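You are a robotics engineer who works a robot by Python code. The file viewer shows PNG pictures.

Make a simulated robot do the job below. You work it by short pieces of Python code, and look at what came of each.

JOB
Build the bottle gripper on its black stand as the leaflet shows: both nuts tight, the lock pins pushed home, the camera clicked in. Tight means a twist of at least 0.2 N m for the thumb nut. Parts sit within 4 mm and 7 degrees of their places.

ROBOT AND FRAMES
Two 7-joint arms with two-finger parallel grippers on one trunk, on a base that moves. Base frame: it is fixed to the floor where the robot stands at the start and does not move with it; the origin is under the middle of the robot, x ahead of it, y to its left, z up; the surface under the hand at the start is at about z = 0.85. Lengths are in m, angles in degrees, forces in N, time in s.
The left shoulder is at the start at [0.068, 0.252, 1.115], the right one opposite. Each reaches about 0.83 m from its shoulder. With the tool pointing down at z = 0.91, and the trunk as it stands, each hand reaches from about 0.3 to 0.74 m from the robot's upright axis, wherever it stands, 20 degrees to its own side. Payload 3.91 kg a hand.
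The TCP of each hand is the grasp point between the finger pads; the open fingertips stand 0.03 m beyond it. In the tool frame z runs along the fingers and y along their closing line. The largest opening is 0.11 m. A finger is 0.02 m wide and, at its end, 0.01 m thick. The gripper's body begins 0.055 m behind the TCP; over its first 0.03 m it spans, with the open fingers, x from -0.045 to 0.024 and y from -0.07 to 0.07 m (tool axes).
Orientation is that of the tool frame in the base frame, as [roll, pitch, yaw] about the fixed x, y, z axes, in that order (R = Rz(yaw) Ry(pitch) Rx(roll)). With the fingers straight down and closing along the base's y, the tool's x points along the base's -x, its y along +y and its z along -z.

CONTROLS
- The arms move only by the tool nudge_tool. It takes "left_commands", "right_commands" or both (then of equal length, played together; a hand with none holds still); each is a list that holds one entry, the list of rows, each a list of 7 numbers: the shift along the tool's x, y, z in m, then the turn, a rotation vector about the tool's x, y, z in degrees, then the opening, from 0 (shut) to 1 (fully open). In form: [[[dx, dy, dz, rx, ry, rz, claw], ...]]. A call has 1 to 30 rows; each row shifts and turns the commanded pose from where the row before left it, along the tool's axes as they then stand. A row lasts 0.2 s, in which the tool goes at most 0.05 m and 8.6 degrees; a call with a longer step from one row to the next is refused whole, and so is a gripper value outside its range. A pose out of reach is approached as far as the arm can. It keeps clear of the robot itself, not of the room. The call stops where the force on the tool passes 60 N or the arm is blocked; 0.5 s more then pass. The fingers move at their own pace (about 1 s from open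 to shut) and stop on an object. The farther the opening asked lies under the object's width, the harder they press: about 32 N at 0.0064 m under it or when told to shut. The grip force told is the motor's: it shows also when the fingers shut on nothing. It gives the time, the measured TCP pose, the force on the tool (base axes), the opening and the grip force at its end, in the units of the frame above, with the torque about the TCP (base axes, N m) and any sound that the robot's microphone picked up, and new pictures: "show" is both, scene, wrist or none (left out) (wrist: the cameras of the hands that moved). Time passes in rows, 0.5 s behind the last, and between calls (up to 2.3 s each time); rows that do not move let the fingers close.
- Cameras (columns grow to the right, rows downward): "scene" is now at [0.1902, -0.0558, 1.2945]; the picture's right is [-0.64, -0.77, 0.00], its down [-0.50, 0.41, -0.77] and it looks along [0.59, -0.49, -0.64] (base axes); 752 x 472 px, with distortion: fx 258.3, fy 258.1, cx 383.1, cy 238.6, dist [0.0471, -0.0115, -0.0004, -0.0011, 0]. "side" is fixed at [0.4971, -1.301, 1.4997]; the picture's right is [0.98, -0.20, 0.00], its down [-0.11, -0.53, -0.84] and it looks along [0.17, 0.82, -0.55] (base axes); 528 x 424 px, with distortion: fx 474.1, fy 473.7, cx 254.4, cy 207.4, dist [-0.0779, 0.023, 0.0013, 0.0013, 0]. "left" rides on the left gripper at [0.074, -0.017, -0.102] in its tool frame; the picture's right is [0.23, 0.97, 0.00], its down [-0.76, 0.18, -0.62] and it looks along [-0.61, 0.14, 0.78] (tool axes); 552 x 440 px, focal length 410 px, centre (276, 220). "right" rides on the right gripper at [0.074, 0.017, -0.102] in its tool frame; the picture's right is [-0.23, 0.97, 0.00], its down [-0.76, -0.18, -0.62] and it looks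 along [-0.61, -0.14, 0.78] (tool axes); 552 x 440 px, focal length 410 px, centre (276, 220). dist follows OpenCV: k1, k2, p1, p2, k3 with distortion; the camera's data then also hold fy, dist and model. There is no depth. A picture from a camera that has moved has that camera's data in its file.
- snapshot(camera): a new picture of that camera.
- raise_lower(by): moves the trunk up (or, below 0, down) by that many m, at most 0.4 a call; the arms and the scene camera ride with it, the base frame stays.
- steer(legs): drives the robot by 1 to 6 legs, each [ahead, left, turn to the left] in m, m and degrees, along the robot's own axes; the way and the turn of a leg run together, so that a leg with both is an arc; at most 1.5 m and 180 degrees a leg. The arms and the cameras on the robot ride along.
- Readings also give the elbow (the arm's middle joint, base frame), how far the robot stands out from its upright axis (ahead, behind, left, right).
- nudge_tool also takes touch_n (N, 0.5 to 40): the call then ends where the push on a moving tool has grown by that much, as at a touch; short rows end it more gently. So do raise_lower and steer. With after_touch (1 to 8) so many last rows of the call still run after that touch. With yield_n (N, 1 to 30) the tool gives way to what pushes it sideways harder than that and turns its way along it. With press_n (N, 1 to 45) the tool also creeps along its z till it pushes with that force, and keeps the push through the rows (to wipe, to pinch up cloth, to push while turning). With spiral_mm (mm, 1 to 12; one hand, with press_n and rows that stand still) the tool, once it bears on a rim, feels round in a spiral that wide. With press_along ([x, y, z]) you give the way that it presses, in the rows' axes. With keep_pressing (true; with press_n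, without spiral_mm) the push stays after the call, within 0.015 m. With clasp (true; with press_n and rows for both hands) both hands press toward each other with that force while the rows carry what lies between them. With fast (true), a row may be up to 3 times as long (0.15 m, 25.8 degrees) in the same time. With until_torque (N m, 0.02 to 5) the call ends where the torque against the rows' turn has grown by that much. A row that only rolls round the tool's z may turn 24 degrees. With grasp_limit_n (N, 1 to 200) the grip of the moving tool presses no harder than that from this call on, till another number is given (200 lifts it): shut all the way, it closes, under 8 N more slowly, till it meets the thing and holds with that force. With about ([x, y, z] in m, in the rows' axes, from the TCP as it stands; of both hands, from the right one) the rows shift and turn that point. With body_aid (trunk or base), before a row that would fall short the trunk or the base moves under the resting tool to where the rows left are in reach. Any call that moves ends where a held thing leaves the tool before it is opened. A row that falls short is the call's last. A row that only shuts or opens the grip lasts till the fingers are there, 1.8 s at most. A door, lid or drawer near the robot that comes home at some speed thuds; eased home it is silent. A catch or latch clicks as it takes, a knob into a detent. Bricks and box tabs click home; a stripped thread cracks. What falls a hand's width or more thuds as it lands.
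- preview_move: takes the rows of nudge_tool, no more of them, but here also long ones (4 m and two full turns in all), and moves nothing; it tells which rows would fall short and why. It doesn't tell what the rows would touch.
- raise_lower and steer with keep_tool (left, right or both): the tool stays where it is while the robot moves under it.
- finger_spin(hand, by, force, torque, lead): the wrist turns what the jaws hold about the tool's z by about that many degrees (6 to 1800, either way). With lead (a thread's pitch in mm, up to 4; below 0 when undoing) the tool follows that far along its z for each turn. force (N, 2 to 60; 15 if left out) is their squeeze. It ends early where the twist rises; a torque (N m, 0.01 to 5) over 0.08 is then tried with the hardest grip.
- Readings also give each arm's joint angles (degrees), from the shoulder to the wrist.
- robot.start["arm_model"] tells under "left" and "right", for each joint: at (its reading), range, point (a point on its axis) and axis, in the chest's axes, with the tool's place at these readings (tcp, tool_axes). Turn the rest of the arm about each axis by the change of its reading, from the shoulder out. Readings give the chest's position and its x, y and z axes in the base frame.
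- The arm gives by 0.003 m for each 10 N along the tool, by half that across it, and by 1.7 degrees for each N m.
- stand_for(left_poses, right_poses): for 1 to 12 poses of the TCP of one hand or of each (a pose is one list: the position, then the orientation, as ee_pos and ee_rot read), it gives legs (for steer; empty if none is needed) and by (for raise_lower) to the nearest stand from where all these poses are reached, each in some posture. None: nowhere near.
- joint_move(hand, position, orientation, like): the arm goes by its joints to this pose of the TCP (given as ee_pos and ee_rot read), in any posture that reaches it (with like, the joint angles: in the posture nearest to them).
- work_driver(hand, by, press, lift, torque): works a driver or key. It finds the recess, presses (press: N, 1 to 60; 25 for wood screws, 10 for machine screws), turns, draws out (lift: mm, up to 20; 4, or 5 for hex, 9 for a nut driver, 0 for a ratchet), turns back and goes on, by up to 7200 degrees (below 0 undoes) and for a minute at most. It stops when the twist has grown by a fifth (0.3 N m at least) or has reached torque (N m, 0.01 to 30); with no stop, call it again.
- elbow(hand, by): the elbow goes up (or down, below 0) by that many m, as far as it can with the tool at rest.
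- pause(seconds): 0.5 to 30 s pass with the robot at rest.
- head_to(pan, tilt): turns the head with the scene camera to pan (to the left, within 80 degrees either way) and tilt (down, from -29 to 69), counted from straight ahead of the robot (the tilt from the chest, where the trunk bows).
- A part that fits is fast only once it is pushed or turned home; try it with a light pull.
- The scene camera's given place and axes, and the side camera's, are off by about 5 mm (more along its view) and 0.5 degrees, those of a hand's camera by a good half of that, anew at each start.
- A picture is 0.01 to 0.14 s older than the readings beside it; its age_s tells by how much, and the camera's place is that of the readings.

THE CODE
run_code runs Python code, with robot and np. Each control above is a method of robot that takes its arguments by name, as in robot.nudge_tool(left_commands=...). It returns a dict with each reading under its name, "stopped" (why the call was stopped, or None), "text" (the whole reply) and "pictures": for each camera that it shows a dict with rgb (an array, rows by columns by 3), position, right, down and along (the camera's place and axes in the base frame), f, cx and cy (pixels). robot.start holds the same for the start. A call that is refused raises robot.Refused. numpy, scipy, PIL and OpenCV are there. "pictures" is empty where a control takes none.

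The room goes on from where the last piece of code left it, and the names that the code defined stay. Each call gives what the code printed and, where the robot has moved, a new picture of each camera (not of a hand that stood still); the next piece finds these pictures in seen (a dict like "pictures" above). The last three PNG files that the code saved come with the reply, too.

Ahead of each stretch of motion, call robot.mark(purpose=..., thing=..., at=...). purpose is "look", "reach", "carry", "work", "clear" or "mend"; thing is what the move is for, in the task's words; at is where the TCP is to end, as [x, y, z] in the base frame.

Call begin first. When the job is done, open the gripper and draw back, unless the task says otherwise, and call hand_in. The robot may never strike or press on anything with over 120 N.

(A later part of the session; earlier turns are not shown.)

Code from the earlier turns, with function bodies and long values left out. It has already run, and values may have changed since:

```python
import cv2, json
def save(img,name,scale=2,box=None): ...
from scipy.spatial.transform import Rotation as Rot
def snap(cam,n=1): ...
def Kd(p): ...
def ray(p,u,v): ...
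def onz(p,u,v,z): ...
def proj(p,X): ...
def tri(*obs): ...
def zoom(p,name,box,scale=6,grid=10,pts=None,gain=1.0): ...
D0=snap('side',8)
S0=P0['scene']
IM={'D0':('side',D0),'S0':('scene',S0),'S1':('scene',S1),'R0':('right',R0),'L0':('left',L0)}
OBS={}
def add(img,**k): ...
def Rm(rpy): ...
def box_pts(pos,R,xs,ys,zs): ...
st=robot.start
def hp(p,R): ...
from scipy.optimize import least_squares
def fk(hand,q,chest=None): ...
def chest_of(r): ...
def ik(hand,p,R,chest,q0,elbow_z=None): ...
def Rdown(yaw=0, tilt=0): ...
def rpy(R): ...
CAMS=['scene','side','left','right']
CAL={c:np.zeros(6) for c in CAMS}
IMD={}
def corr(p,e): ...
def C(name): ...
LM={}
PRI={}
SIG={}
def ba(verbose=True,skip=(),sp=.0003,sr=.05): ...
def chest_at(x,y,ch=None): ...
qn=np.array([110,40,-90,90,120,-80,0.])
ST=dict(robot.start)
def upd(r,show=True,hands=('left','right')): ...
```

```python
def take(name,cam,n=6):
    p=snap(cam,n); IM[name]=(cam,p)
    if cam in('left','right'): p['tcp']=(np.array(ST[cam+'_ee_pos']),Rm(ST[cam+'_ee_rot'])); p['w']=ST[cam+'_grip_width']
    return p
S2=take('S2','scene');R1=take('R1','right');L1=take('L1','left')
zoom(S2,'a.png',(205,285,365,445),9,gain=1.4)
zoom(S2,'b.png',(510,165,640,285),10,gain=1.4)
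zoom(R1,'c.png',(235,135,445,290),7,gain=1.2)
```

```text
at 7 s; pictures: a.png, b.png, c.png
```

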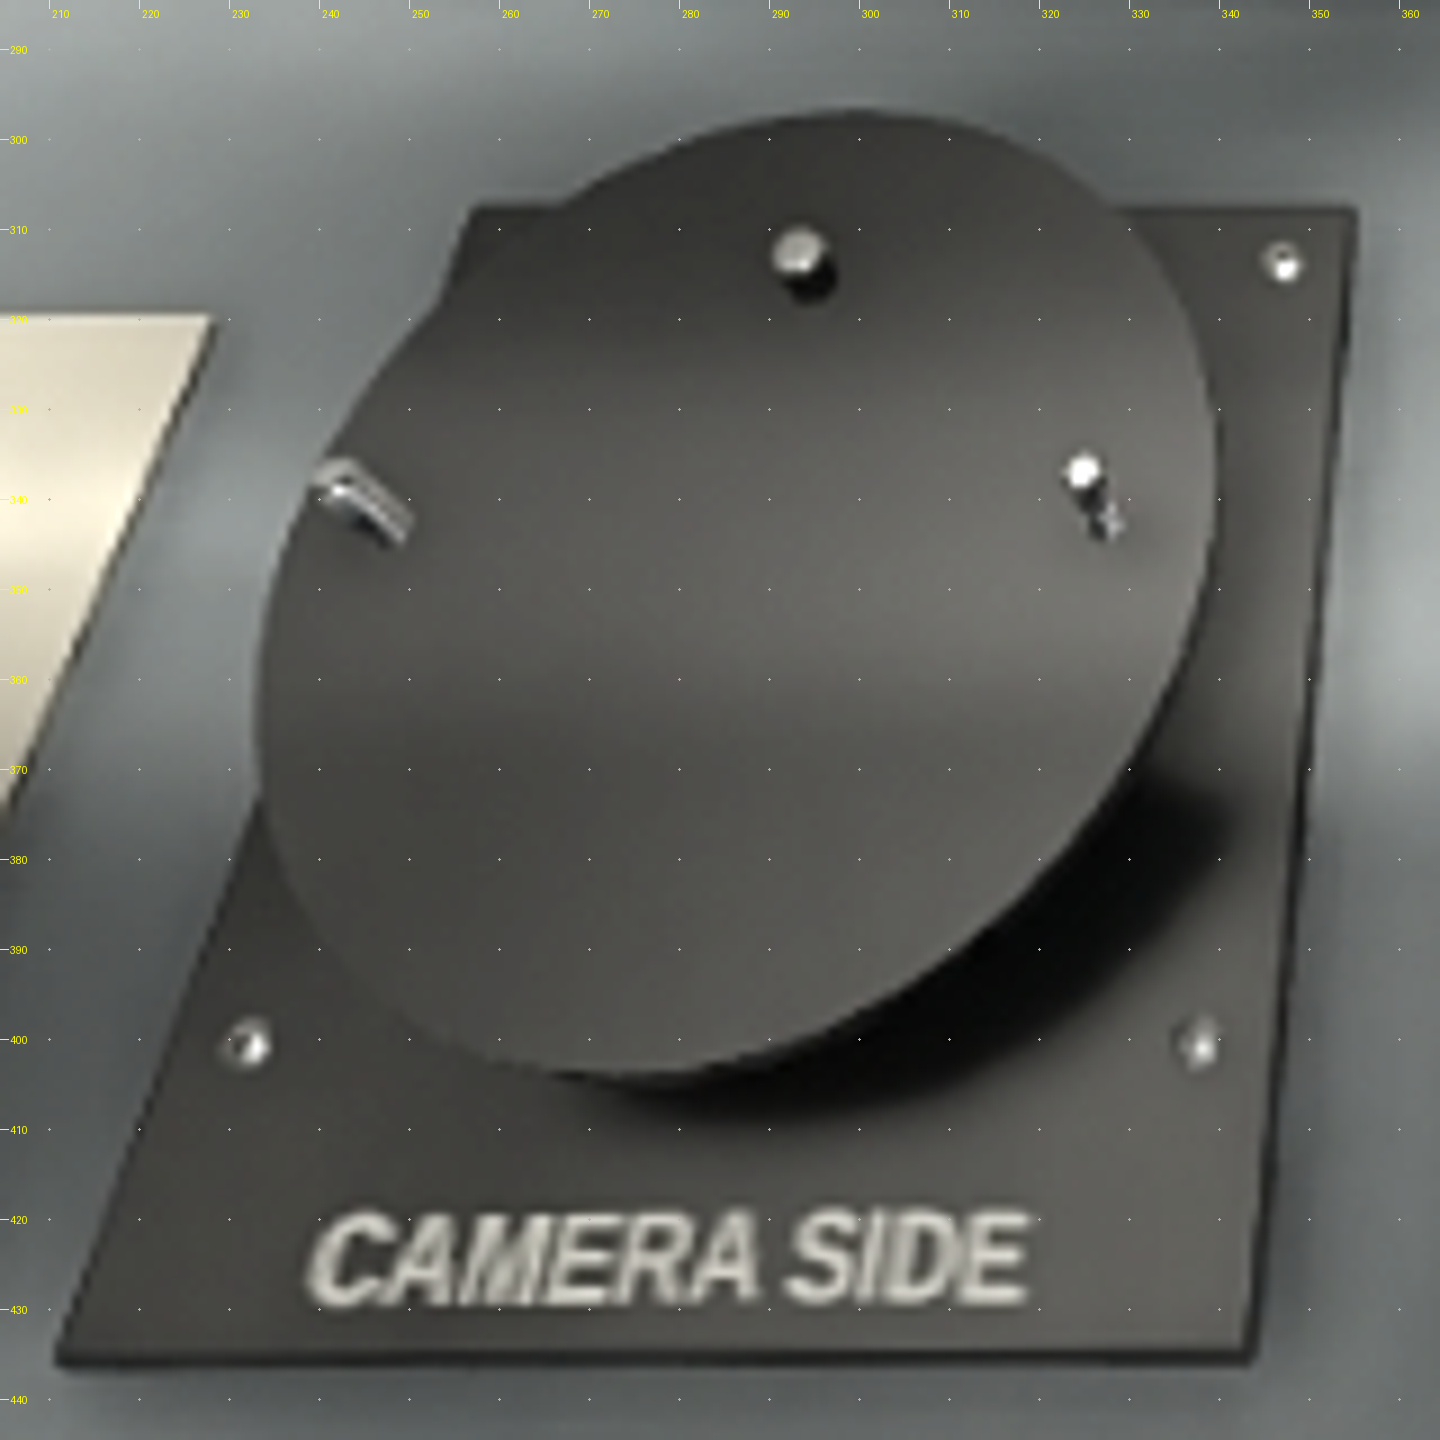

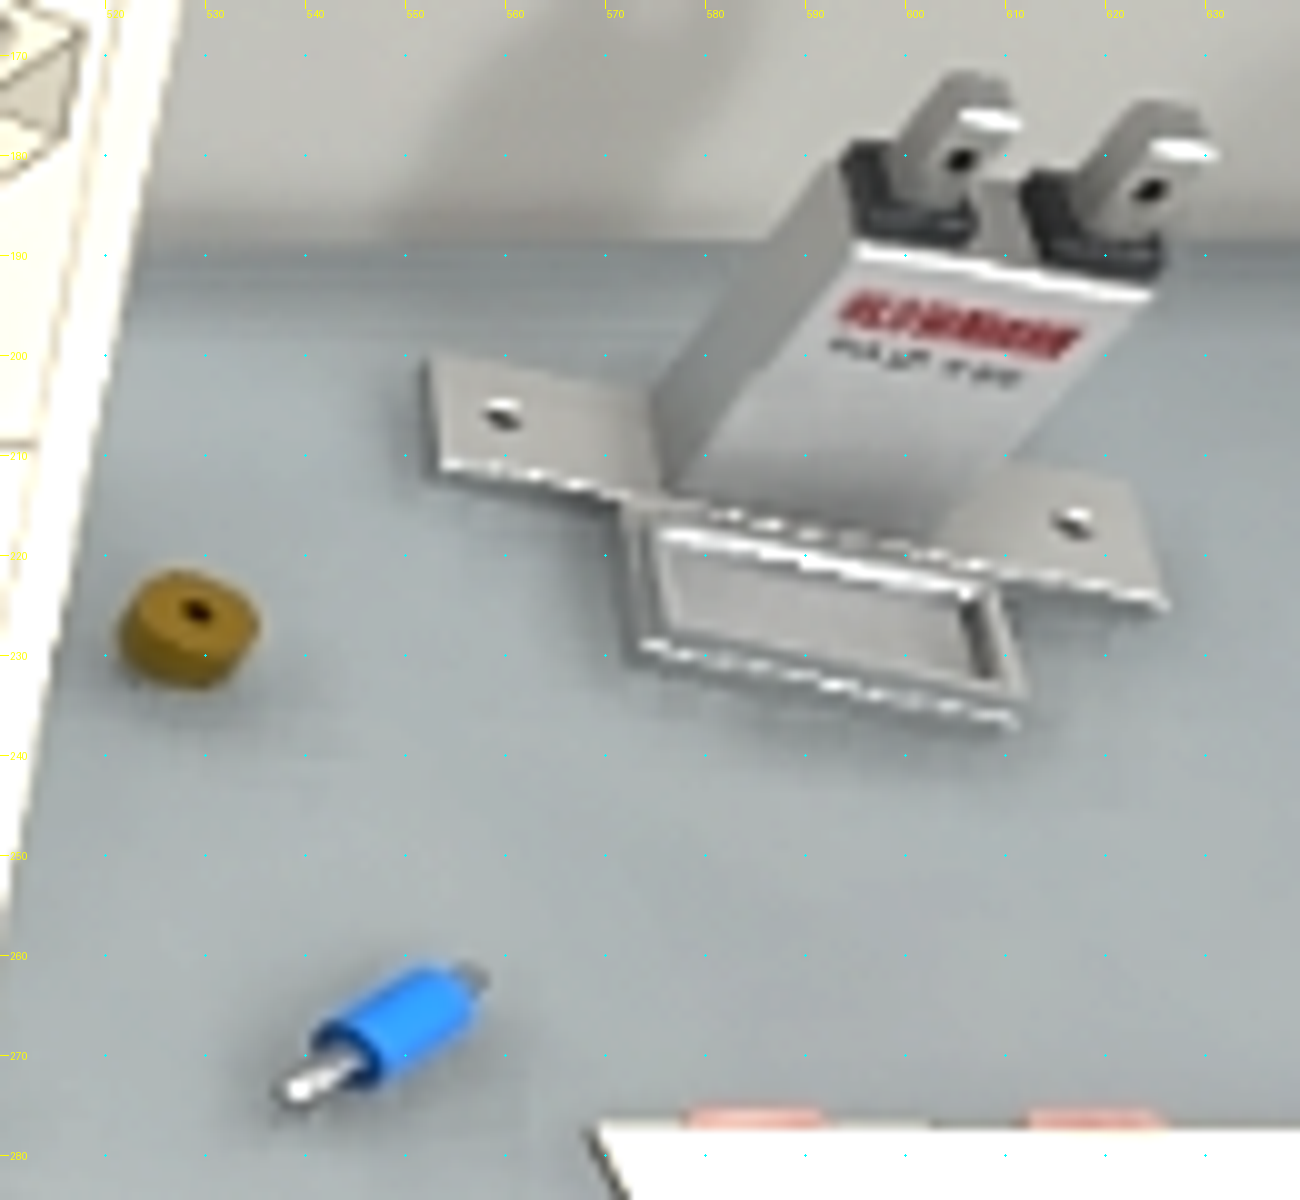

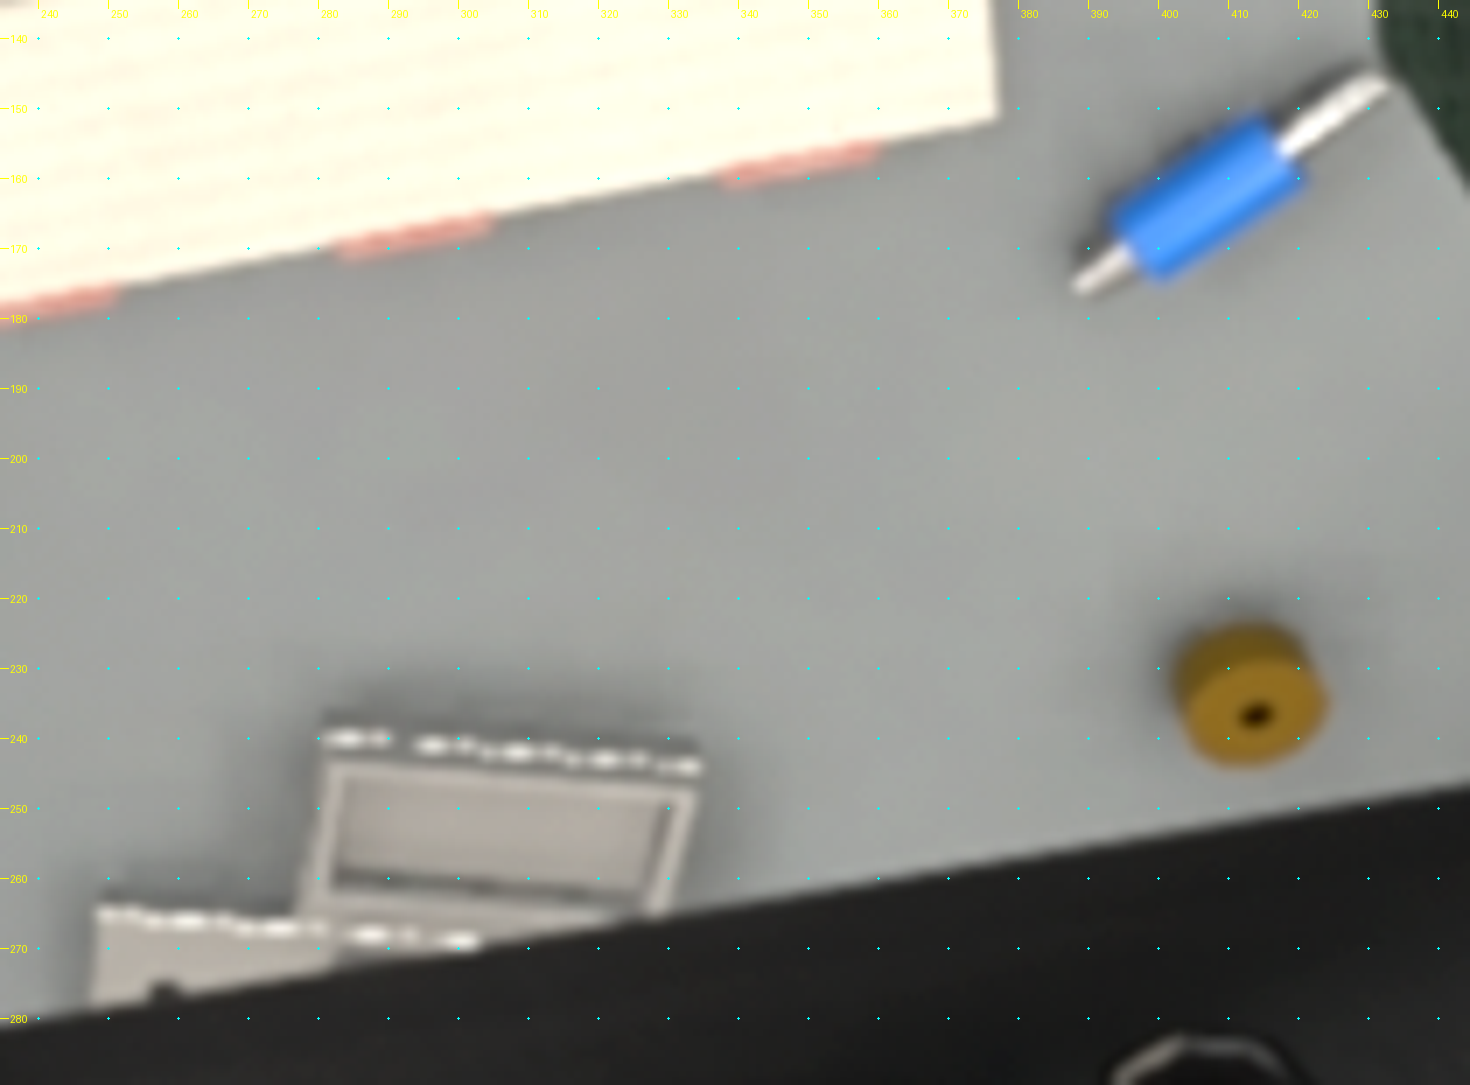

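```python
zoom(S2,'a.png',(365,285,505,472),8,gain=1.2)
zoom(S2,'b.png',(235,200,305,290),10,gain=1.4)
zoom(L1,'c.png',(420,0,552,150),7,gain=1.2)
```

```text
at 7 s; pictures: a.png, b.png, c.png
```

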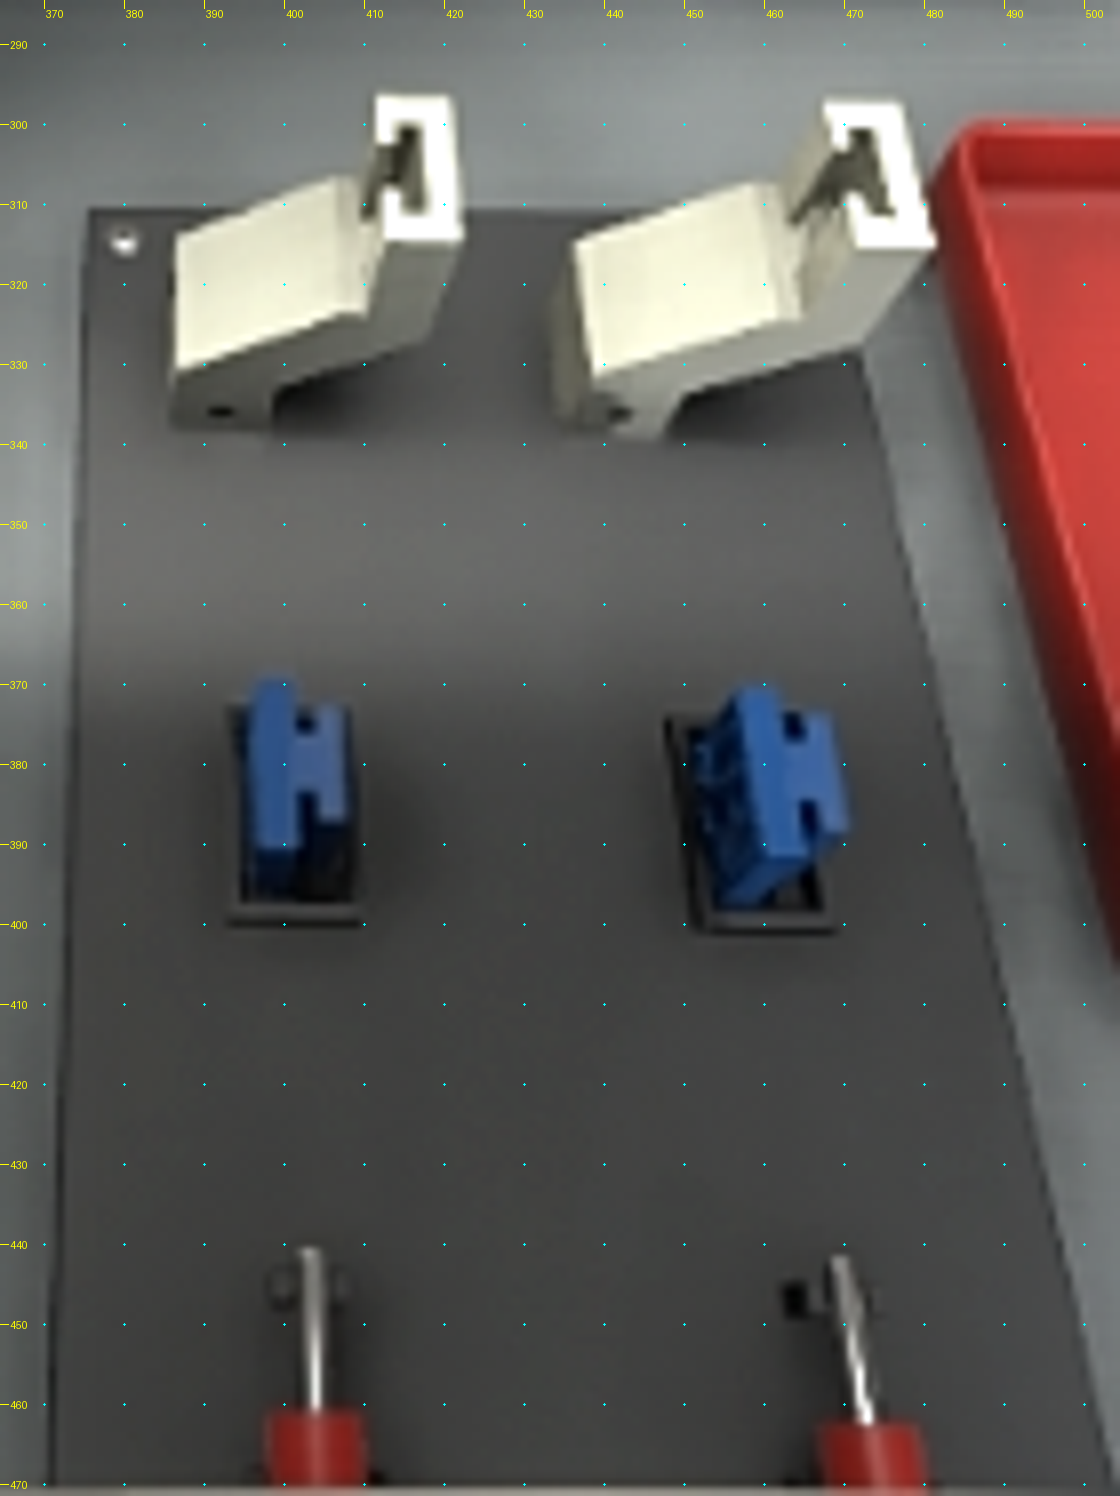

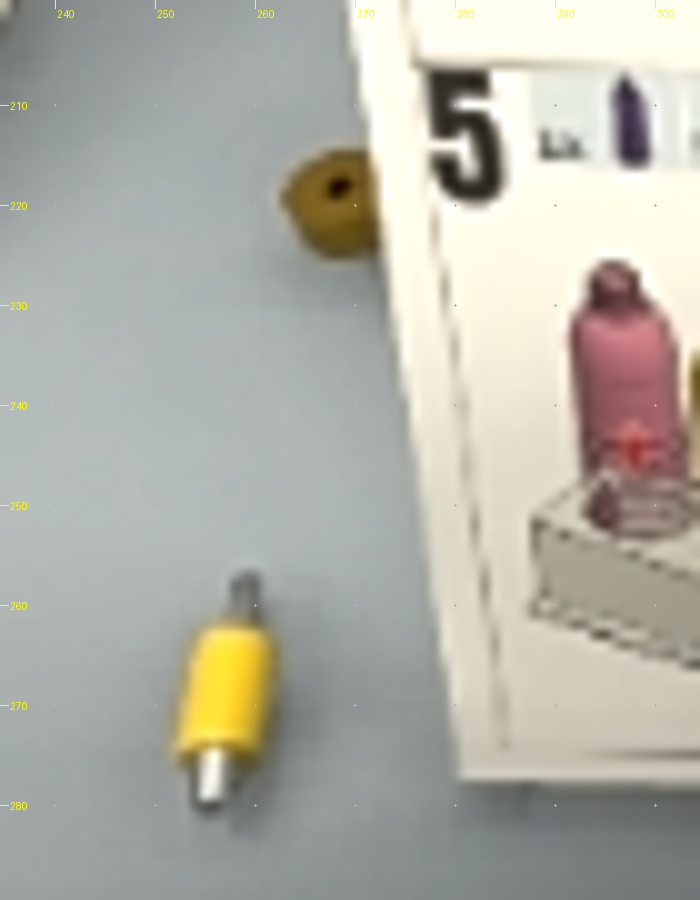

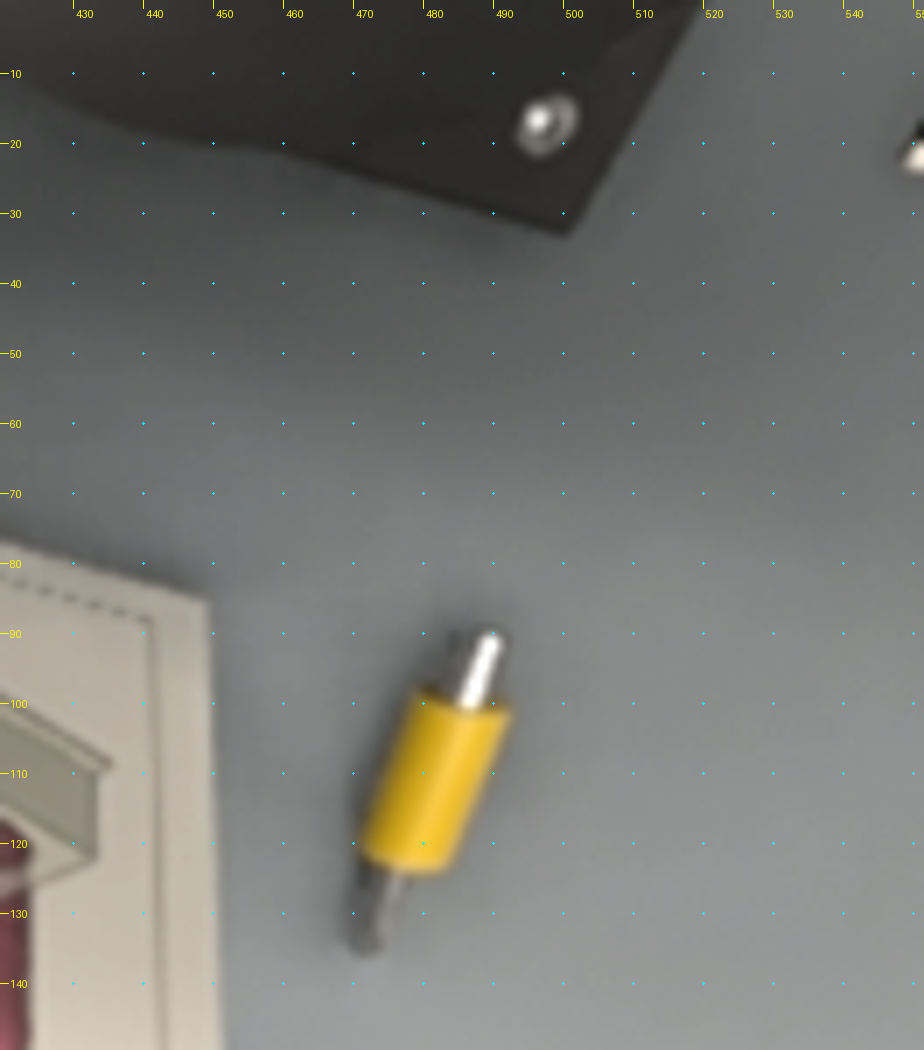

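```python
add('S2',dowel=(293.3,312.3),studL=(242.1,337.6),studR=(324.8,336.7),sD=(346.9,313.6),sA=(231.9,400.5),sB=(337.5,400.4),nutA=(529.2,225.6),holeL=(559.8,205.9),holeR=(616.8,216.8),tgL0=(605.6,180.4),tgR0=(624.6,183.4),card=(568.7,276.9),tC=(380.0,314.6),f1h=(392.1,335.9),f2h=(441.9,336.3),nutB=(268.4,218.2),dBL=(280.5,277.5),dTL=(255,99),dTR=(540,99.5),aTR=(163,77.5))
add('R1',nutA=(413.9,236.6),card=(377.1,151.5))
add('L1',sC=(497.6,17.4),dBL=(449.2,85.4))
add('S0',tgL0=(441.4,143.8),tgR0=(448.9,142.9),card=(455.9,191.5),holeL=(428.4,166.9),f1h=(408.1,247.5),f2h=(430.8,234.8))
add('R0',f1h=(325.5,212.2),f2h=(259.5,223.5)); add('S1',f1h=(733.8,428.5)); add('D0',nutA=(329.5,305.4))
ba()
from scipy.interpolate import PchipInterpolator, CubicSpline
from scipy.spatial.transform import Slerp
def pose(h): return np.array(ST[h+'_ee_pos'],float),Rm(ST[h+'_ee_rot'])
def path(h,wps,n=None,step=.04,rstep=7.5,start=None,ease=True):
    """wps: list of (pos,R). smooth curve through them; returns poses"""
    p0,R0_=start or pose(h)
    P=np.array([p0]+[np.array(w[0],float) for w in wps]); Rs=Rot.from_matrix([R0_]+[w[1] for w in wps])
    d=np.maximum(np.linalg.norm(np.diff(P,axis=0),axis=1)/step,np.degrees((Rs[1:]*Rs[:-1].inv()).magnitude())/rstep)+1e-6
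    s=np.r_[0,np.cumsum(d)]; fp=PchipInterpolator(s,P); fr=Slerp(s,Rs)
    ss=np.linspace(0,s[-1],400); pp=fp(ss); rr=fr(ss)
    dd=np.maximum(np.linalg.norm(np.diff(pp,axis=0),axis=1)/step,np.degrees((rr[1:]*rr[:-1].inv()).magnitude())/rstep)+1e-9
    L=np.r_[0,np.cumsum(dd)]
    def wts(n):
        w=np.ones(n)
        if ease and n>=3: w[0]=.5;w[-1]=.35
        if ease and n>=5: w[-2]=.7
        return w
    if n is None:
        n=1
        while wts(n).sum()<L[-1]: n+=1
    w=wts(n); t=np.clip(np.interp(np.cumsum(w)/w.sum()*L[-1],L,ss),0,s[-1])
    return [(p0,R0_)]+[(fp(a),fr(a).as_matrix()) for a in t]
def rows_of(poses,claw):
    out=[]
    for k in range(1,len(poses)):
        (p,R),(q,Q)=poses[k-1],poses[k]
        c=claw[k-1] if hasattr(claw,'__len__') else claw
        out.append([*map(float,R.T@(q-p)),*map(float,Rot.from_matrix(R.T@Q).as_rotvec(degrees=True)),float(c)])
    return out
CL={'left':1.,'right':1.}
def go(h,wps,w=None,show=True,step=.04,rstep=7.5,n=None,tail=0,ease=True,**kw):
    if w is not None: CL[h]=min(1,w/.11)
    rows=rows_of(path(h,wps,n=n,step=step,rstep=rstep,ease=ease),CL[h])+[[0,0,0,0,0,0,CL[h]]]*tail
    return upd(robot.nudge_tool(**{h+'_commands':[rows]},**kw),show,(h,))
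def prev(h,wps,**k):
    rows=rows_of(path(h,wps,**k),CL[h]); print(len(rows),robot.preview_move(**{h+'_commands':[rows]})['text'])
bc=(LM['holeL']+LM['holeR'])/2; d=LM['holeL']-LM['holeR']; byaw=np.degrees(np.arctan2(-d[0],d[1])); print(bc,byaw,np.linalg.norm(d))
prev('right',[([bc[0]-.02,bc[1]+.005,1.0],Rdown(byaw))])
prev('left',[([.70,-.10,1.19],Rdown(-25))])
```

```text
D0 {'studL': (0.2, 1.0)} [-0.  0.  0.] [-0. -0. -0.]
S0 {} [ 0.  0. -0.] [-0.01  0.02  0.01]
S1 {} [ 0. -0.  0.] [ 0.01 -0.01  0.  ]
R0 {} [ 0. -0. -0.] [ 0.    0.01 -0.  ]
L0 {} [-0.  0.  0.] [ 0. -0. -0.]
S2 {} [-0. -0. -0.] [ 0.01 -0.01 -0.  ]
R1 {} [-0.  0.  0.] [-0.01 -0.01  0.  ]
L1 {} [-0. -0. -0.] [ 0.01  0.   -0.  ]
scene [-0.4 -0.7  4.3] [ 0.28 -0.31  0.31] sd [1.6 1.9 1.6]
side [-1.3  1.1  1.4] [-0.26 -0.16 -0.09] sd [3.3 3.  3.3]
left [-1.1 -1.8 -1.6] [ 0.31 -0.01 -0.21] sd [1.9 1.9 2.2]
right [ 0.1  1.  -0.8] [-0.21  0.07  0.03] sd [1.7 1.8 1.8]
tA [ 0.3522 -0.3857  0.8536] [1.2 1.2 2.2]
tB [ 0.3498 -0.5295  0.8539] [1.3 1.5 2.2]
tC [ 0.5661 -0.3889  0.8546] [1.3 1.3 2.2]
sB [ 0.4428 -0.3309  0.8563] [1.2 1.2 2.2]
sD [ 0.5672 -0.3326  0.8561] [1.4 1.3 2.4]
studR [ 0.5055 -0.3156  0.9211] [1.2 1.2 2. ]
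studL [ 0.5073 -0.2038  0.9218] [1.2 1.2 2.1]
dowel [ 0.5463 -0.2605  0.9098] [1.2 1.2 2. ]
holeR [ 0.7897 -0.9108  0.8575] [2.  2.1 2.7]
sA [ 0.4452 -0.187   0.8571] [1.1 1.1 2.1]
sC [ 0.5705 -0.1886  0.8561] [1.8 1.4 2.6]
nutB [ 0.7902 -0.1405  0.8655] [2.5 1.5 3.2]
dTL [ 0.7922 -0.207   1.1134] [2.5 1.9 2.5]
dTR [ 0.7783 -0.6247  1.114 ] [2.1 2.1 2.4]
dBL [ 0.6428 -0.2011  0.8543] [1.9 1.8 3.1]
aTR [ 0.8693 -0.0357  1.114 ] [2.8 2.  2.6]
aTL [0.868  0.3863 1.1132] [4.9 4.8 3.6]
gTR [ 0.5221 -0.1338  1.1135] [2.5 1.8 2.5]
gTL [0.5302 0.2895 1.1125] [3.6 3.8 3.2]
nutA [ 0.7599 -0.7087  0.8646] [1.7 1.6 2.4]
holeL [ 0.8273 -0.8052  0.8583] [6.8 6.4 6.4]
tgL0 [ 0.8078 -0.8418  0.9439] [7.5 7.7 6. ]
tgR0 [ 0.7999 -0.8753  0.9416] [7.7 8.6 6.4]
card [ 0.6395 -0.741   0.8532] [1.6 1.4 2.4]
f1h [ 0.5258 -0.4088  0.8662] [1.3 1.3 2.2]
f2h [ 0.5237 -0.4861  0.8678] [1.6 1.5 2.8]
[ 0.80848342 -0.85800304  0.85787833] -19.611084102014164 0.11208012501502837
10 every row is in reach
10 every row is in reach
at 7 s; pictures: scene, side
```

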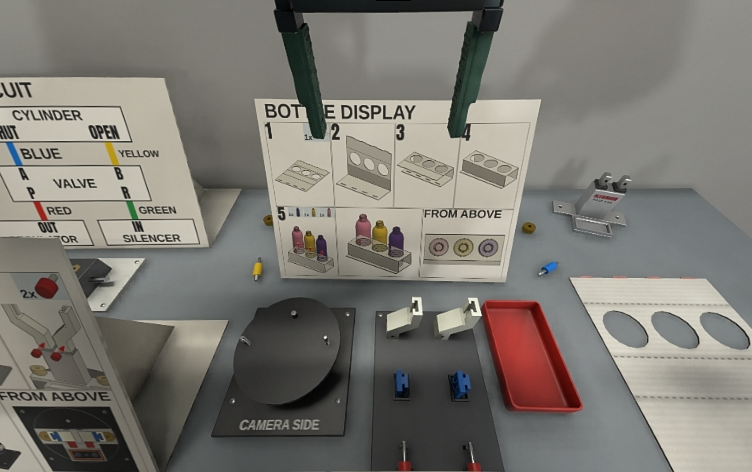

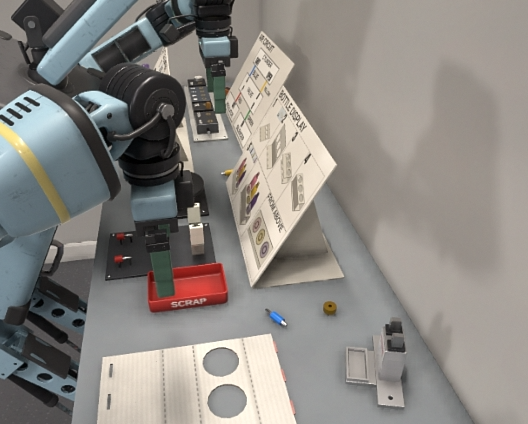

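```python
ch=chest_of(ST)
tgt=np.array([bc[0]-.004,bc[1]+.001,1.0])
q1,e,pts=ik('right',tgt,Rdown(byaw),ch,qn,1.16); print(q1,e,pts[3])
q0=np.array(ST['right_joint angles'])
for s in np.linspace(0,1,11):
    t,R,pts,_=fk('right',q0+(q1-q0)*s,ch); print(round(s,1),t.round(3),R[:,2].round(2),pts[3].round(3),pts[5].round(3))
prev('right',[(tgt,Rdown(byaw)),([.53,-.65,1.02],Rdown(0)),([.506,-.26,1.0],Rdown(0))])
print(onz(C('R1'),40,130,.86),onz(C('S0'),575,183,.86))
```

```text
[129.6  43.6 -97.8  49.7  96.2 -95.   25.2] 0.0 [ 0.49728875 -0.85715833  1.16012283]
0.0 [ 0.479 -0.814  1.133] [ 0. -0. -1.] [ 0.22  -0.958  1.236] [ 0.479 -0.814  1.323]
0.1 [ 0.505 -0.845  1.118] [ 0.04  0.15 -0.99] [ 0.225 -0.972  1.196] [ 0.497 -0.873  1.306]
0.2 [ 0.534 -0.869  1.094] [ 0.07  0.27 -0.96] [ 0.241 -0.979  1.159] [ 0.52  -0.921  1.276]
0.3 [ 0.567 -0.883  1.064] [ 0.08  0.37 -0.93] [ 0.265 -0.981  1.127] [ 0.551 -0.953  1.24 ]
0.4 [ 0.603 -0.887  1.033] [ 0.08  0.43 -0.9 ] [ 0.297 -0.977  1.103] [ 0.589 -0.968  1.203]
0.5 [ 0.64  -0.881  1.003] [ 0.05  0.46 -0.89] [ 0.333 -0.968  1.088] [ 0.631 -0.968  1.171]
0.6 [ 0.677 -0.87   0.978] [ 0.02  0.45 -0.89] [ 0.372 -0.954  1.083] [ 0.674 -0.955  1.148]
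0.7 [ 0.713 -0.858  0.963] [-0.01  0.4  -0.92] [ 0.41  -0.935  1.089] [ 0.715 -0.933  1.137]
0.8 [ 0.746 -0.849  0.959] [-0.03  0.3  -0.95] [ 0.445 -0.912  1.104] [ 0.752 -0.907  1.14 ]
0.9 [ 0.777 -0.849  0.97 ] [-0.03  0.17 -0.99] [ 0.475 -0.886  1.129] [ 0.782 -0.881  1.157]
1.0 [ 0.804 -0.857  1.   ] [-0.  0. -1.] [ 0.497 -0.857  1.16 ] [ 0.805 -0.857  1.19 ]
30 right hand would fall short: row 23, 24, 25, 26, 27, 28, 29, 30 (row 23: joint 2 at its end (1 is at the shoulder); short by 0.004 m and 0.0 degrees; another posture of the arm reaches the last pose; with body_aid the robot looks for a place from which the rows are in reach)
[ 0.53303398 -1.06809361  0.86      ] [ 0.4082559  -1.07715066  0.86      ]
at 7 s; pictures: scene, side
```

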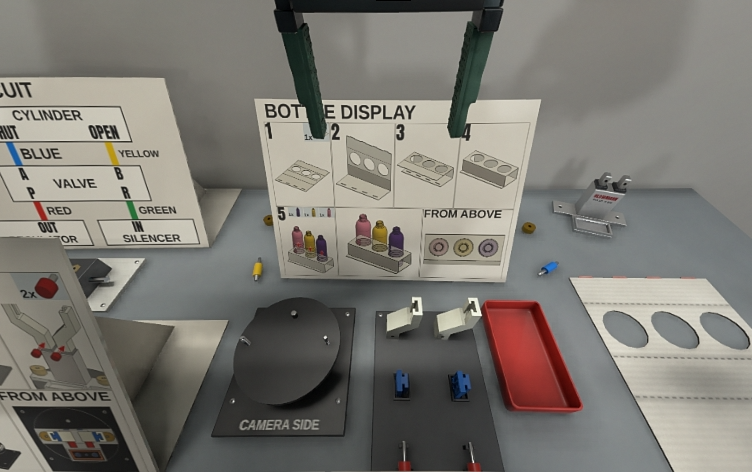

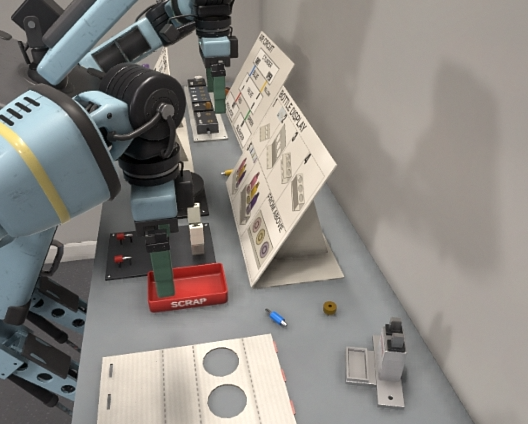

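```python
for z,ez in[(1.03,1.2),(1.04,1.18),(1.04,1.22)]:
  tgt=np.array([bc[0]-.012,bc[1]+.004,z])
  q1,e,pts=ik('right',tgt,Rdown(byaw),ch,qn,ez); print(q1,e,pts[3])
  for s in np.linspace(0.4,1,7):
    t,R,pts,_=fk('right',q0+(q1-q0)*s,ch); print(round(s,1),t.round(3),R[:,2].round(2),pts[3].round(3),pts[5].round(3),'tip',(t+R@[0,-.06,.03]).round(3))
```

```text
[ 140.4   42.8 -115.3   51.8  108.6  -92.    25.2] 0.0 [ 0.48852184 -0.85536073  1.19958121]
0.4 [ 0.6   -0.864  1.025] [ 0.02  0.5  -0.87] [ 0.3   -0.977  1.103] [ 0.596 -0.959  1.19 ] tip [ 0.586 -0.899  0.97 ]
0.5 [ 0.637 -0.853  0.998] [-0.01  0.53 -0.85] [ 0.339 -0.967  1.092] [ 0.64  -0.953  1.159] tip [ 0.621 -0.886  0.942]
0.6 [ 0.674 -0.838  0.977] [-0.05  0.51 -0.86] [ 0.378 -0.952  1.093] [ 0.683 -0.935  1.14 ] tip [ 0.655 -0.873  0.923]
0.7 [ 0.708 -0.827  0.966] [-0.08  0.45 -0.89] [ 0.416 -0.932  1.105] [ 0.723 -0.912  1.135] tip [ 0.689 -0.865  0.914]
0.8 [ 0.741 -0.824  0.968] [-0.08  0.34 -0.94] [ 0.448 -0.909  1.128] [ 0.756 -0.888  1.146] tip [ 0.721 -0.868  0.921]
0.9 [ 0.771 -0.833  0.987] [-0.06  0.19 -0.98] [ 0.473 -0.883  1.161] [ 0.781 -0.869  1.174] tip [ 0.751 -0.883  0.948]
1.0 [ 0.796 -0.854  1.03 ] [ 0.  0. -1.] [ 0.488 -0.855  1.2  ] [ 0.796 -0.854  1.22 ] tip [ 0.776 -0.911  1.   ]
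[134.3  43.8 -99.   50.8  97.5 -98.6  26. ] 0.0 [ 0.49193004 -0.85834161  1.18006706]
0.4 [ 0.599 -0.884  1.042] [ 0.07  0.43 -0.9 ] [ 0.297 -0.977  1.105] [ 0.586 -0.966  1.213] tip [ 0.586 -0.923  0.989]
0.5 [ 0.636 -0.878  1.016] [ 0.04  0.46 -0.89] [ 0.334 -0.968  1.092] [ 0.628 -0.965  1.185] tip [ 0.621 -0.915  0.962]
0.6 [ 0.674 -0.867  0.997] [ 0.01  0.45 -0.89] [ 0.373 -0.954  1.09 ] [ 0.672 -0.951  1.167] tip [ 0.656 -0.905  0.944]
0.7 [ 0.709 -0.854  0.986] [-0.02  0.39 -0.92] [ 0.411 -0.935  1.098] [ 0.713 -0.929  1.161] tip [ 0.691 -0.895  0.936]
0.8 [ 0.742 -0.846  0.988] [-0.04  0.3  -0.95] [ 0.445 -0.913  1.117] [ 0.749 -0.903  1.169] tip [ 0.723 -0.892  0.943]
0.9 [ 0.772 -0.846  1.004] [-0.03  0.17 -0.99] [ 0.473 -0.887  1.145] [ 0.778 -0.877  1.192] tip [ 0.752 -0.897  0.966]
1.0 [ 0.797 -0.854  1.04 ] [ 0. -0. -1.] [ 0.492 -0.858  1.18 ] [ 0.797 -0.854  1.23 ] tip [ 0.777 -0.911  1.01 ]
[ 145.3   40.5 -126.    50.8  116.6  -89.5   23.2] 0.0 [ 0.48812004 -0.84664543  1.2192412 ]
0.4 [ 0.601 -0.85   1.017] [-0.02  0.55 -0.83] [ 0.306 -0.975  1.1  ] [ 0.605 -0.954  1.175] tip [ 0.586 -0.882  0.96 ]
0.5 [ 0.638 -0.834  0.989] [-0.06  0.58 -0.82] [ 0.346 -0.964  1.091] [ 0.65  -0.944  1.144] tip [ 0.621 -0.865  0.932]
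0.6 [ 0.674 -0.818  0.968] [-0.1   0.55 -0.83] [ 0.387 -0.948  1.095] [ 0.693 -0.923  1.125] tip [ 0.655 -0.85   0.913]
0.7 [ 0.708 -0.807  0.958] [-0.12  0.49 -0.87] [ 0.425 -0.927  1.112] [ 0.732 -0.899  1.123] tip [ 0.688 -0.844  0.906]
0.8 [ 0.741 -0.808  0.963] [-0.12  0.37 -0.92] [ 0.456 -0.903  1.139] [ 0.763 -0.878  1.138] tip [ 0.72  -0.852  0.916]
0.9 [ 0.771 -0.825  0.988] [-0.08  0.2  -0.98] [ 0.477 -0.876  1.176] [ 0.786 -0.863  1.173] tip [ 0.751 -0.875  0.948]
1.0 [ 0.796 -0.855  1.04 ] [ 0.  0. -1.] [ 0.488 -0.847  1.219] [ 0.796 -0.855  1.23 ] tip [ 0.776 -0.911  1.01 ]
at 7 s; pictures: none, as the robot has not moved
```

```python
tgt=np.array([bc[0]-.012,bc[1]+.004,1.04])
q1,e,pts=ik('right',tgt,Rdown(byaw),ch,qn,1.18)
robot.mark(purpose="reach",thing="gripper body",at=[0.808,-0.858,0.92])
r=upd(robot.joint_move(hand='right',position=tgt.tolist(),orientation=rpy(Rdown(byaw)),like=q1.tolist()))
R2=take('R2','right')
zoom(R2,'a.png',(130,0,430,160),5,gain=1.2)
```

```text
time: 11.2
left_ee_pos: [0.6051, -0.3998, 1.1895]
left_ee_rot: [179.9, 0.0, 179.7]
left_ft_force: [-0.4, 0.1, 0.2]
left_moment: [-0.01, 0.01, -0.01]
left_grip_width: 0.1101
left_finger_force: 0.0
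left_joint angles: [143.7, 9.3, -75.3, 84.0, 114.2, -109.7, 82.3]
left_elbow: [0.5426, -0.1225, 1.2643]
right_ee_pos: [0.796, -0.8555, 1.041]
right_ee_rot: [179.9, 0.1, 160.4]
right_ft_force: [0.5, -0.7, 0.0]
right_moment: [-0.02, 0.0, -0.03]
right_grip_width: 0.1098
right_finger_force: 0.0
right_joint angles: [131.3, 44.1, -92.5, 50.9, 93.1, -100.5, 26.2]
right_elbow: [0.4931, -0.8594, 1.173]
trunk travel left (down, up): [-0.379, 0.135]
robot x, y, heading: [0.1702, -0.3957, -0.4]
chest position: [0.223, -0.3965, 1.1247]
at 11 s; pictures: scene, right, side, a.png
```

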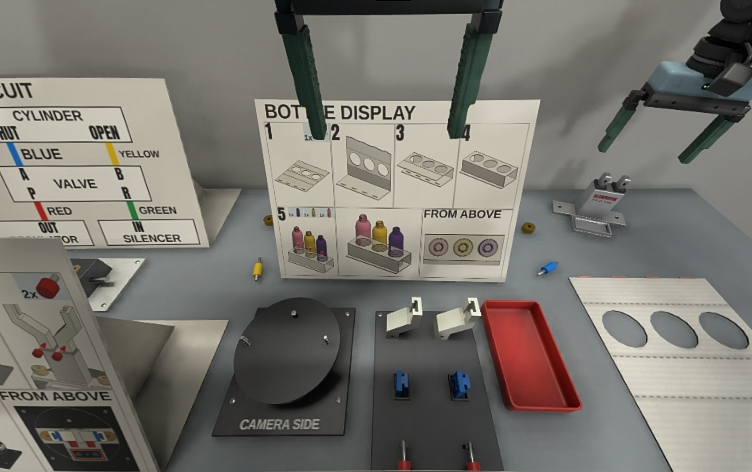

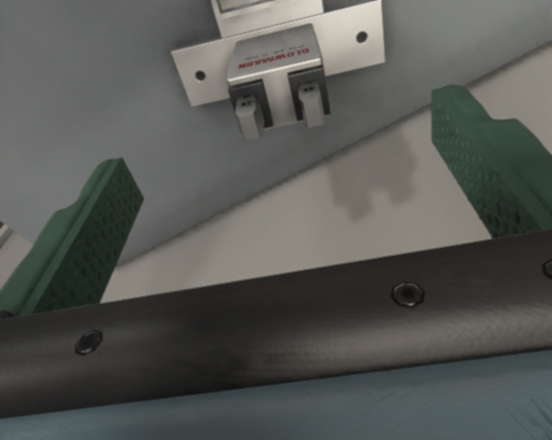

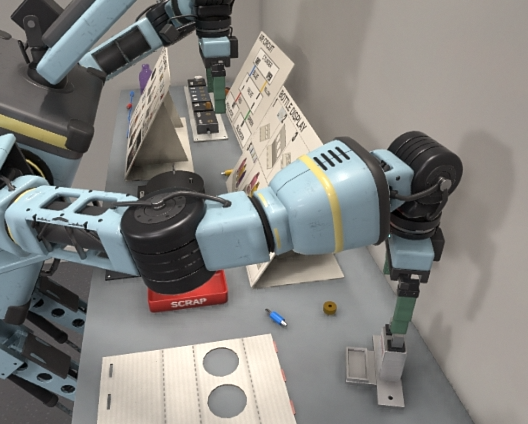

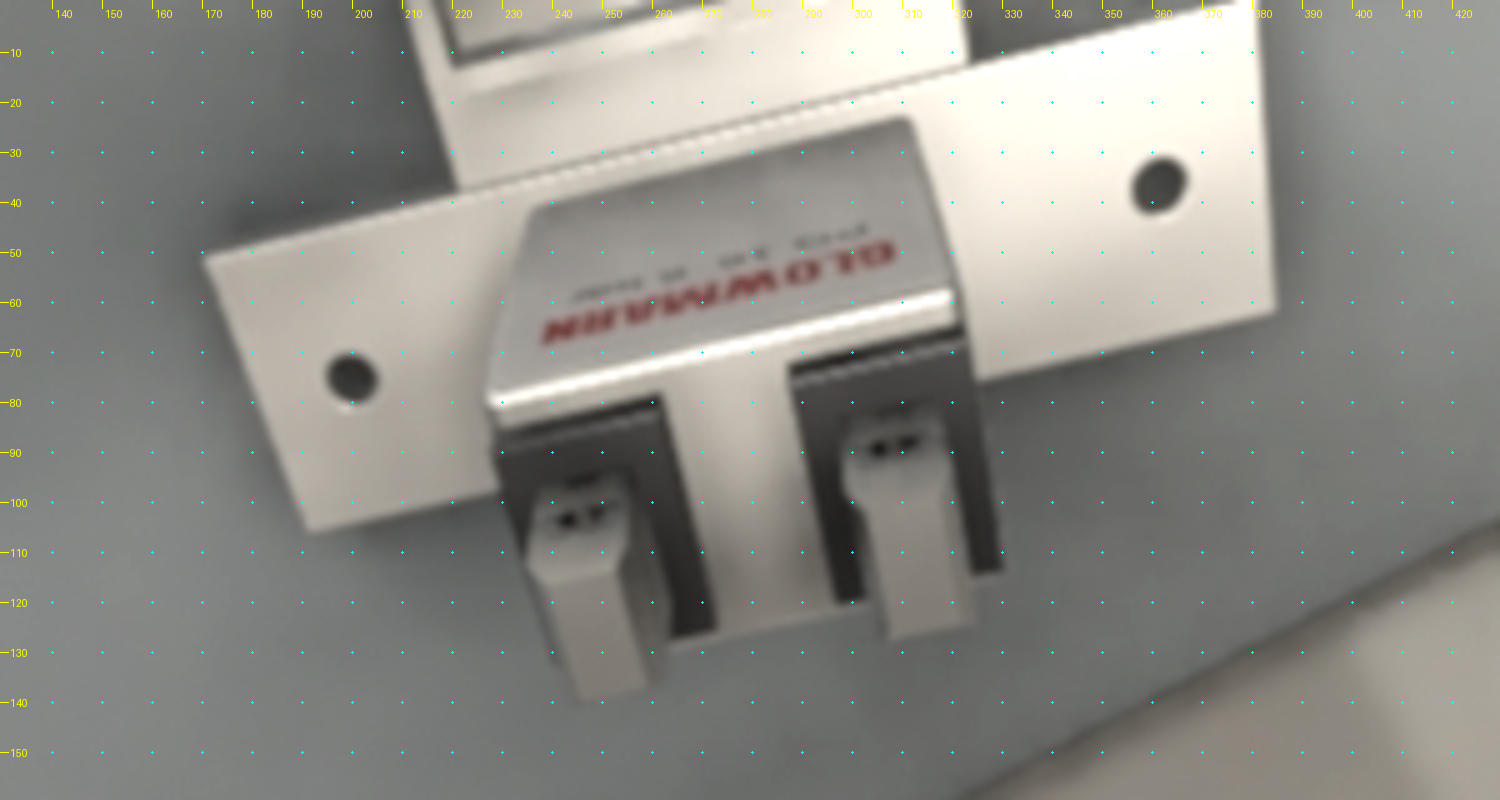

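```python
add('R2',holeL=(361.3,36.9),holeR=(199.9,75.3),tgL0=(308.1,88.7),tgR0=(245.9,103.1),flFR=(170.1,51.1),flBR=(191.1,105.9),flBL=(384.9,62.1),ttR=(249.7,126.9),ttL=(313.2,113.1))
add('D0',flFR=(377.5,403.4),flBR=(404.2,406.2),ttR=(397.3,334.5),ttL=(395.3,318.6))
add('S2',flBL=(552.3,200.2),flFR=(626.3,225.0),flBR=(622.5,212.5),ttL=(607,173.7),ttR=(626.3,176.5))
ba()
bc=(LM['holeL']+LM['holeR'])/2; d=LM['holeL']-LM['holeR']; byaw=np.degrees(np.arctan2(-d[0],d[1])); print(bc,byaw,np.linalg.norm(d))
Rz=lambda a: Rot.from_euler('z',a,degrees=True).as_matrix()
for n in['tgL0','tgR0','flFR','flBR','flBL','ttR','ttL']: print(n,(Rz(byaw).T@(LM[n]-bc)*1e3).round(1))
def onplane(p,u,v,pt,nrm):
    o,w=ray(p,u,v); return o+w*((np.array(pt)-o)@nrm)/(w@nrm)
for uv in[(235.8,41.2),(311.5,22.8)]: print('block base',(Rz(byaw).T@(onz(C('R2'),*uv,bc[2])-bc)*1e3).round(1))
p,R=R2['tcp']
fp=[p+R@np.array([x,y*R2['w']/2,z]) for x in(-.01,.01) for y in(-1,1) for z in(.03,.02,.01,0,-.01,-.02)]
zoom(R2,'a.png',(0,60,552,330),3.4,grid=0,pts=proj(C('R2'),fp),gain=1.6)
```

```text
D0 {'studL': (0.2, 1.1)} [-0.  0. -0.] [-0. -0. -0.]
S0 {} [-0.  0.  0.] [-0.01  0.02  0.01]
S1 {} [ 0. -0.  0.] [ 0.01 -0.01 -0.  ]
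R0 {} [ 0. -0. -0.] [0.01 0.01 0.  ]
L0 {} [-0.  0.  0.] [-0. -0. -0.]
S2 {} [ 0.  0. -0.] [ 0.   -0.01 -0.  ]
R1 {} [-0.1  0.   0. ] [-0.01 -0.01  0.  ]
L1 {} [-0. -0. -0.] [ 0.01  0.   -0.  ]
R2 {} [ 0. -0. -0.] [-0.01  0.   -0.01]
scene [ 0.1 -0.3  3.7] [ 0.36 -0.3   0.33] sd [1.4 1.7 1.5]
side [-0.   0.7 -0.7] [-0.29 -0.22 -0.01] sd [3.1 2.8 2.2]
left [-1.3 -1.9 -2.1] [ 0.29 -0.04 -0.22] sd [1.9 1.9 2.2]
right [ 0.8 -0.5 -1.5] [-0.42 -0.09  0.  ] sd [1.4 1.6 1.7]
tA [ 0.3517 -0.386   0.8541] [1.1 1.1 2.1]
tB [ 0.3493 -0.5299  0.8542] [1.1 1.3 2.1]
tC [ 0.566  -0.3895  0.8548] [1.1 1.1 2. ]
sB [ 0.4425 -0.3314  0.8565] [1.1 1.1 2.1]
sD [ 0.5671 -0.3332  0.8565] [1.3 1.2 2.3]
studR [ 0.5052 -0.3161  0.9214] [1.  1.  1.9]
studL [ 0.5071 -0.2043  0.9221] [1.1 1.1 1.9]
dowel [ 0.5461 -0.261   0.9101] [1.1 1.1 1.9]
holeR [ 0.7895 -0.9119  0.8575] [1.2 1.3 2.4]
sA [ 0.4452 -0.1876  0.8569] [1.1 1.  1.9]
sC [ 0.5704 -0.189   0.8563] [1.7 1.3 2.5]
nutB [ 0.7903 -0.141   0.8659] [2.5 1.4 3. ]
dTL [ 0.7927 -0.2074  1.1137] [2.5 1.8 2.3]
dTR [ 0.7787 -0.626   1.1144] [2.  1.8 2.2]
dBL [ 0.6427 -0.2016  0.8546] [1.8 1.7 3. ]
aTR [ 0.8698 -0.0359  1.1145] [2.8 1.9 2.4]
aTL [0.8686 0.386  1.1137] [4.9 4.7 3.5]
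gTR [ 0.5221 -0.1341  1.1137] [2.5 1.7 2.4]
gTL [0.5303 0.2891 1.1129] [3.6 3.7 3.1]
nutA [ 0.7599 -0.7096  0.8647] [1.4 1.3 2.2]
holeL [ 0.8271 -0.8067  0.8585] [1.3 1.2 2.4]
tgL0 [ 0.8055 -0.8408  0.9459] [1.3 1.2 2.4]
tgR0 [ 0.795  -0.8706  0.9458] [1.3 1.3 2.5]
card [ 0.6391 -0.7417  0.8537] [1.3 1.3 2.2]
f1h [ 0.5257 -0.4093  0.8664] [1.1 1.2 2.1]
f2h [ 0.5234 -0.4866  0.8683] [1.5 1.3 2.7]
flFR [ 0.766  -0.918   0.8577] [1.2 1.3 2.4]
flBR [ 0.8033 -0.9315  0.8579] [1.3 1.3 2.4]
flBL [ 0.8514 -0.8002  0.8562] [1.5 1.2 2.6]
ttR [ 0.8031 -0.8734  0.9551] [1.3 1.3 2.2]
ttL [ 0.8139 -0.8433  0.9551] [1.3 1.2 2.2]
[ 0.80831068 -0.85926356  0.85798437] -19.652916973666056 0.11173987383863343
tgL0 [-8.9 16.5 87.9]
tgR0 [ -8.7 -15.2  87.9]
flFR [-20.1 -69.6  -0.3]
flBR [ 19.6 -69.7  -0.1]
flBL [20.7 70.2 -1.8]
ttR [ -0.2 -15.1  97.1]
ttL [-0.1 16.9 97.1]
block base [-16.1 -24.9   0. ]
block base [-15.8  25.6   0. ]
at 11 s; pictures: a.png
```

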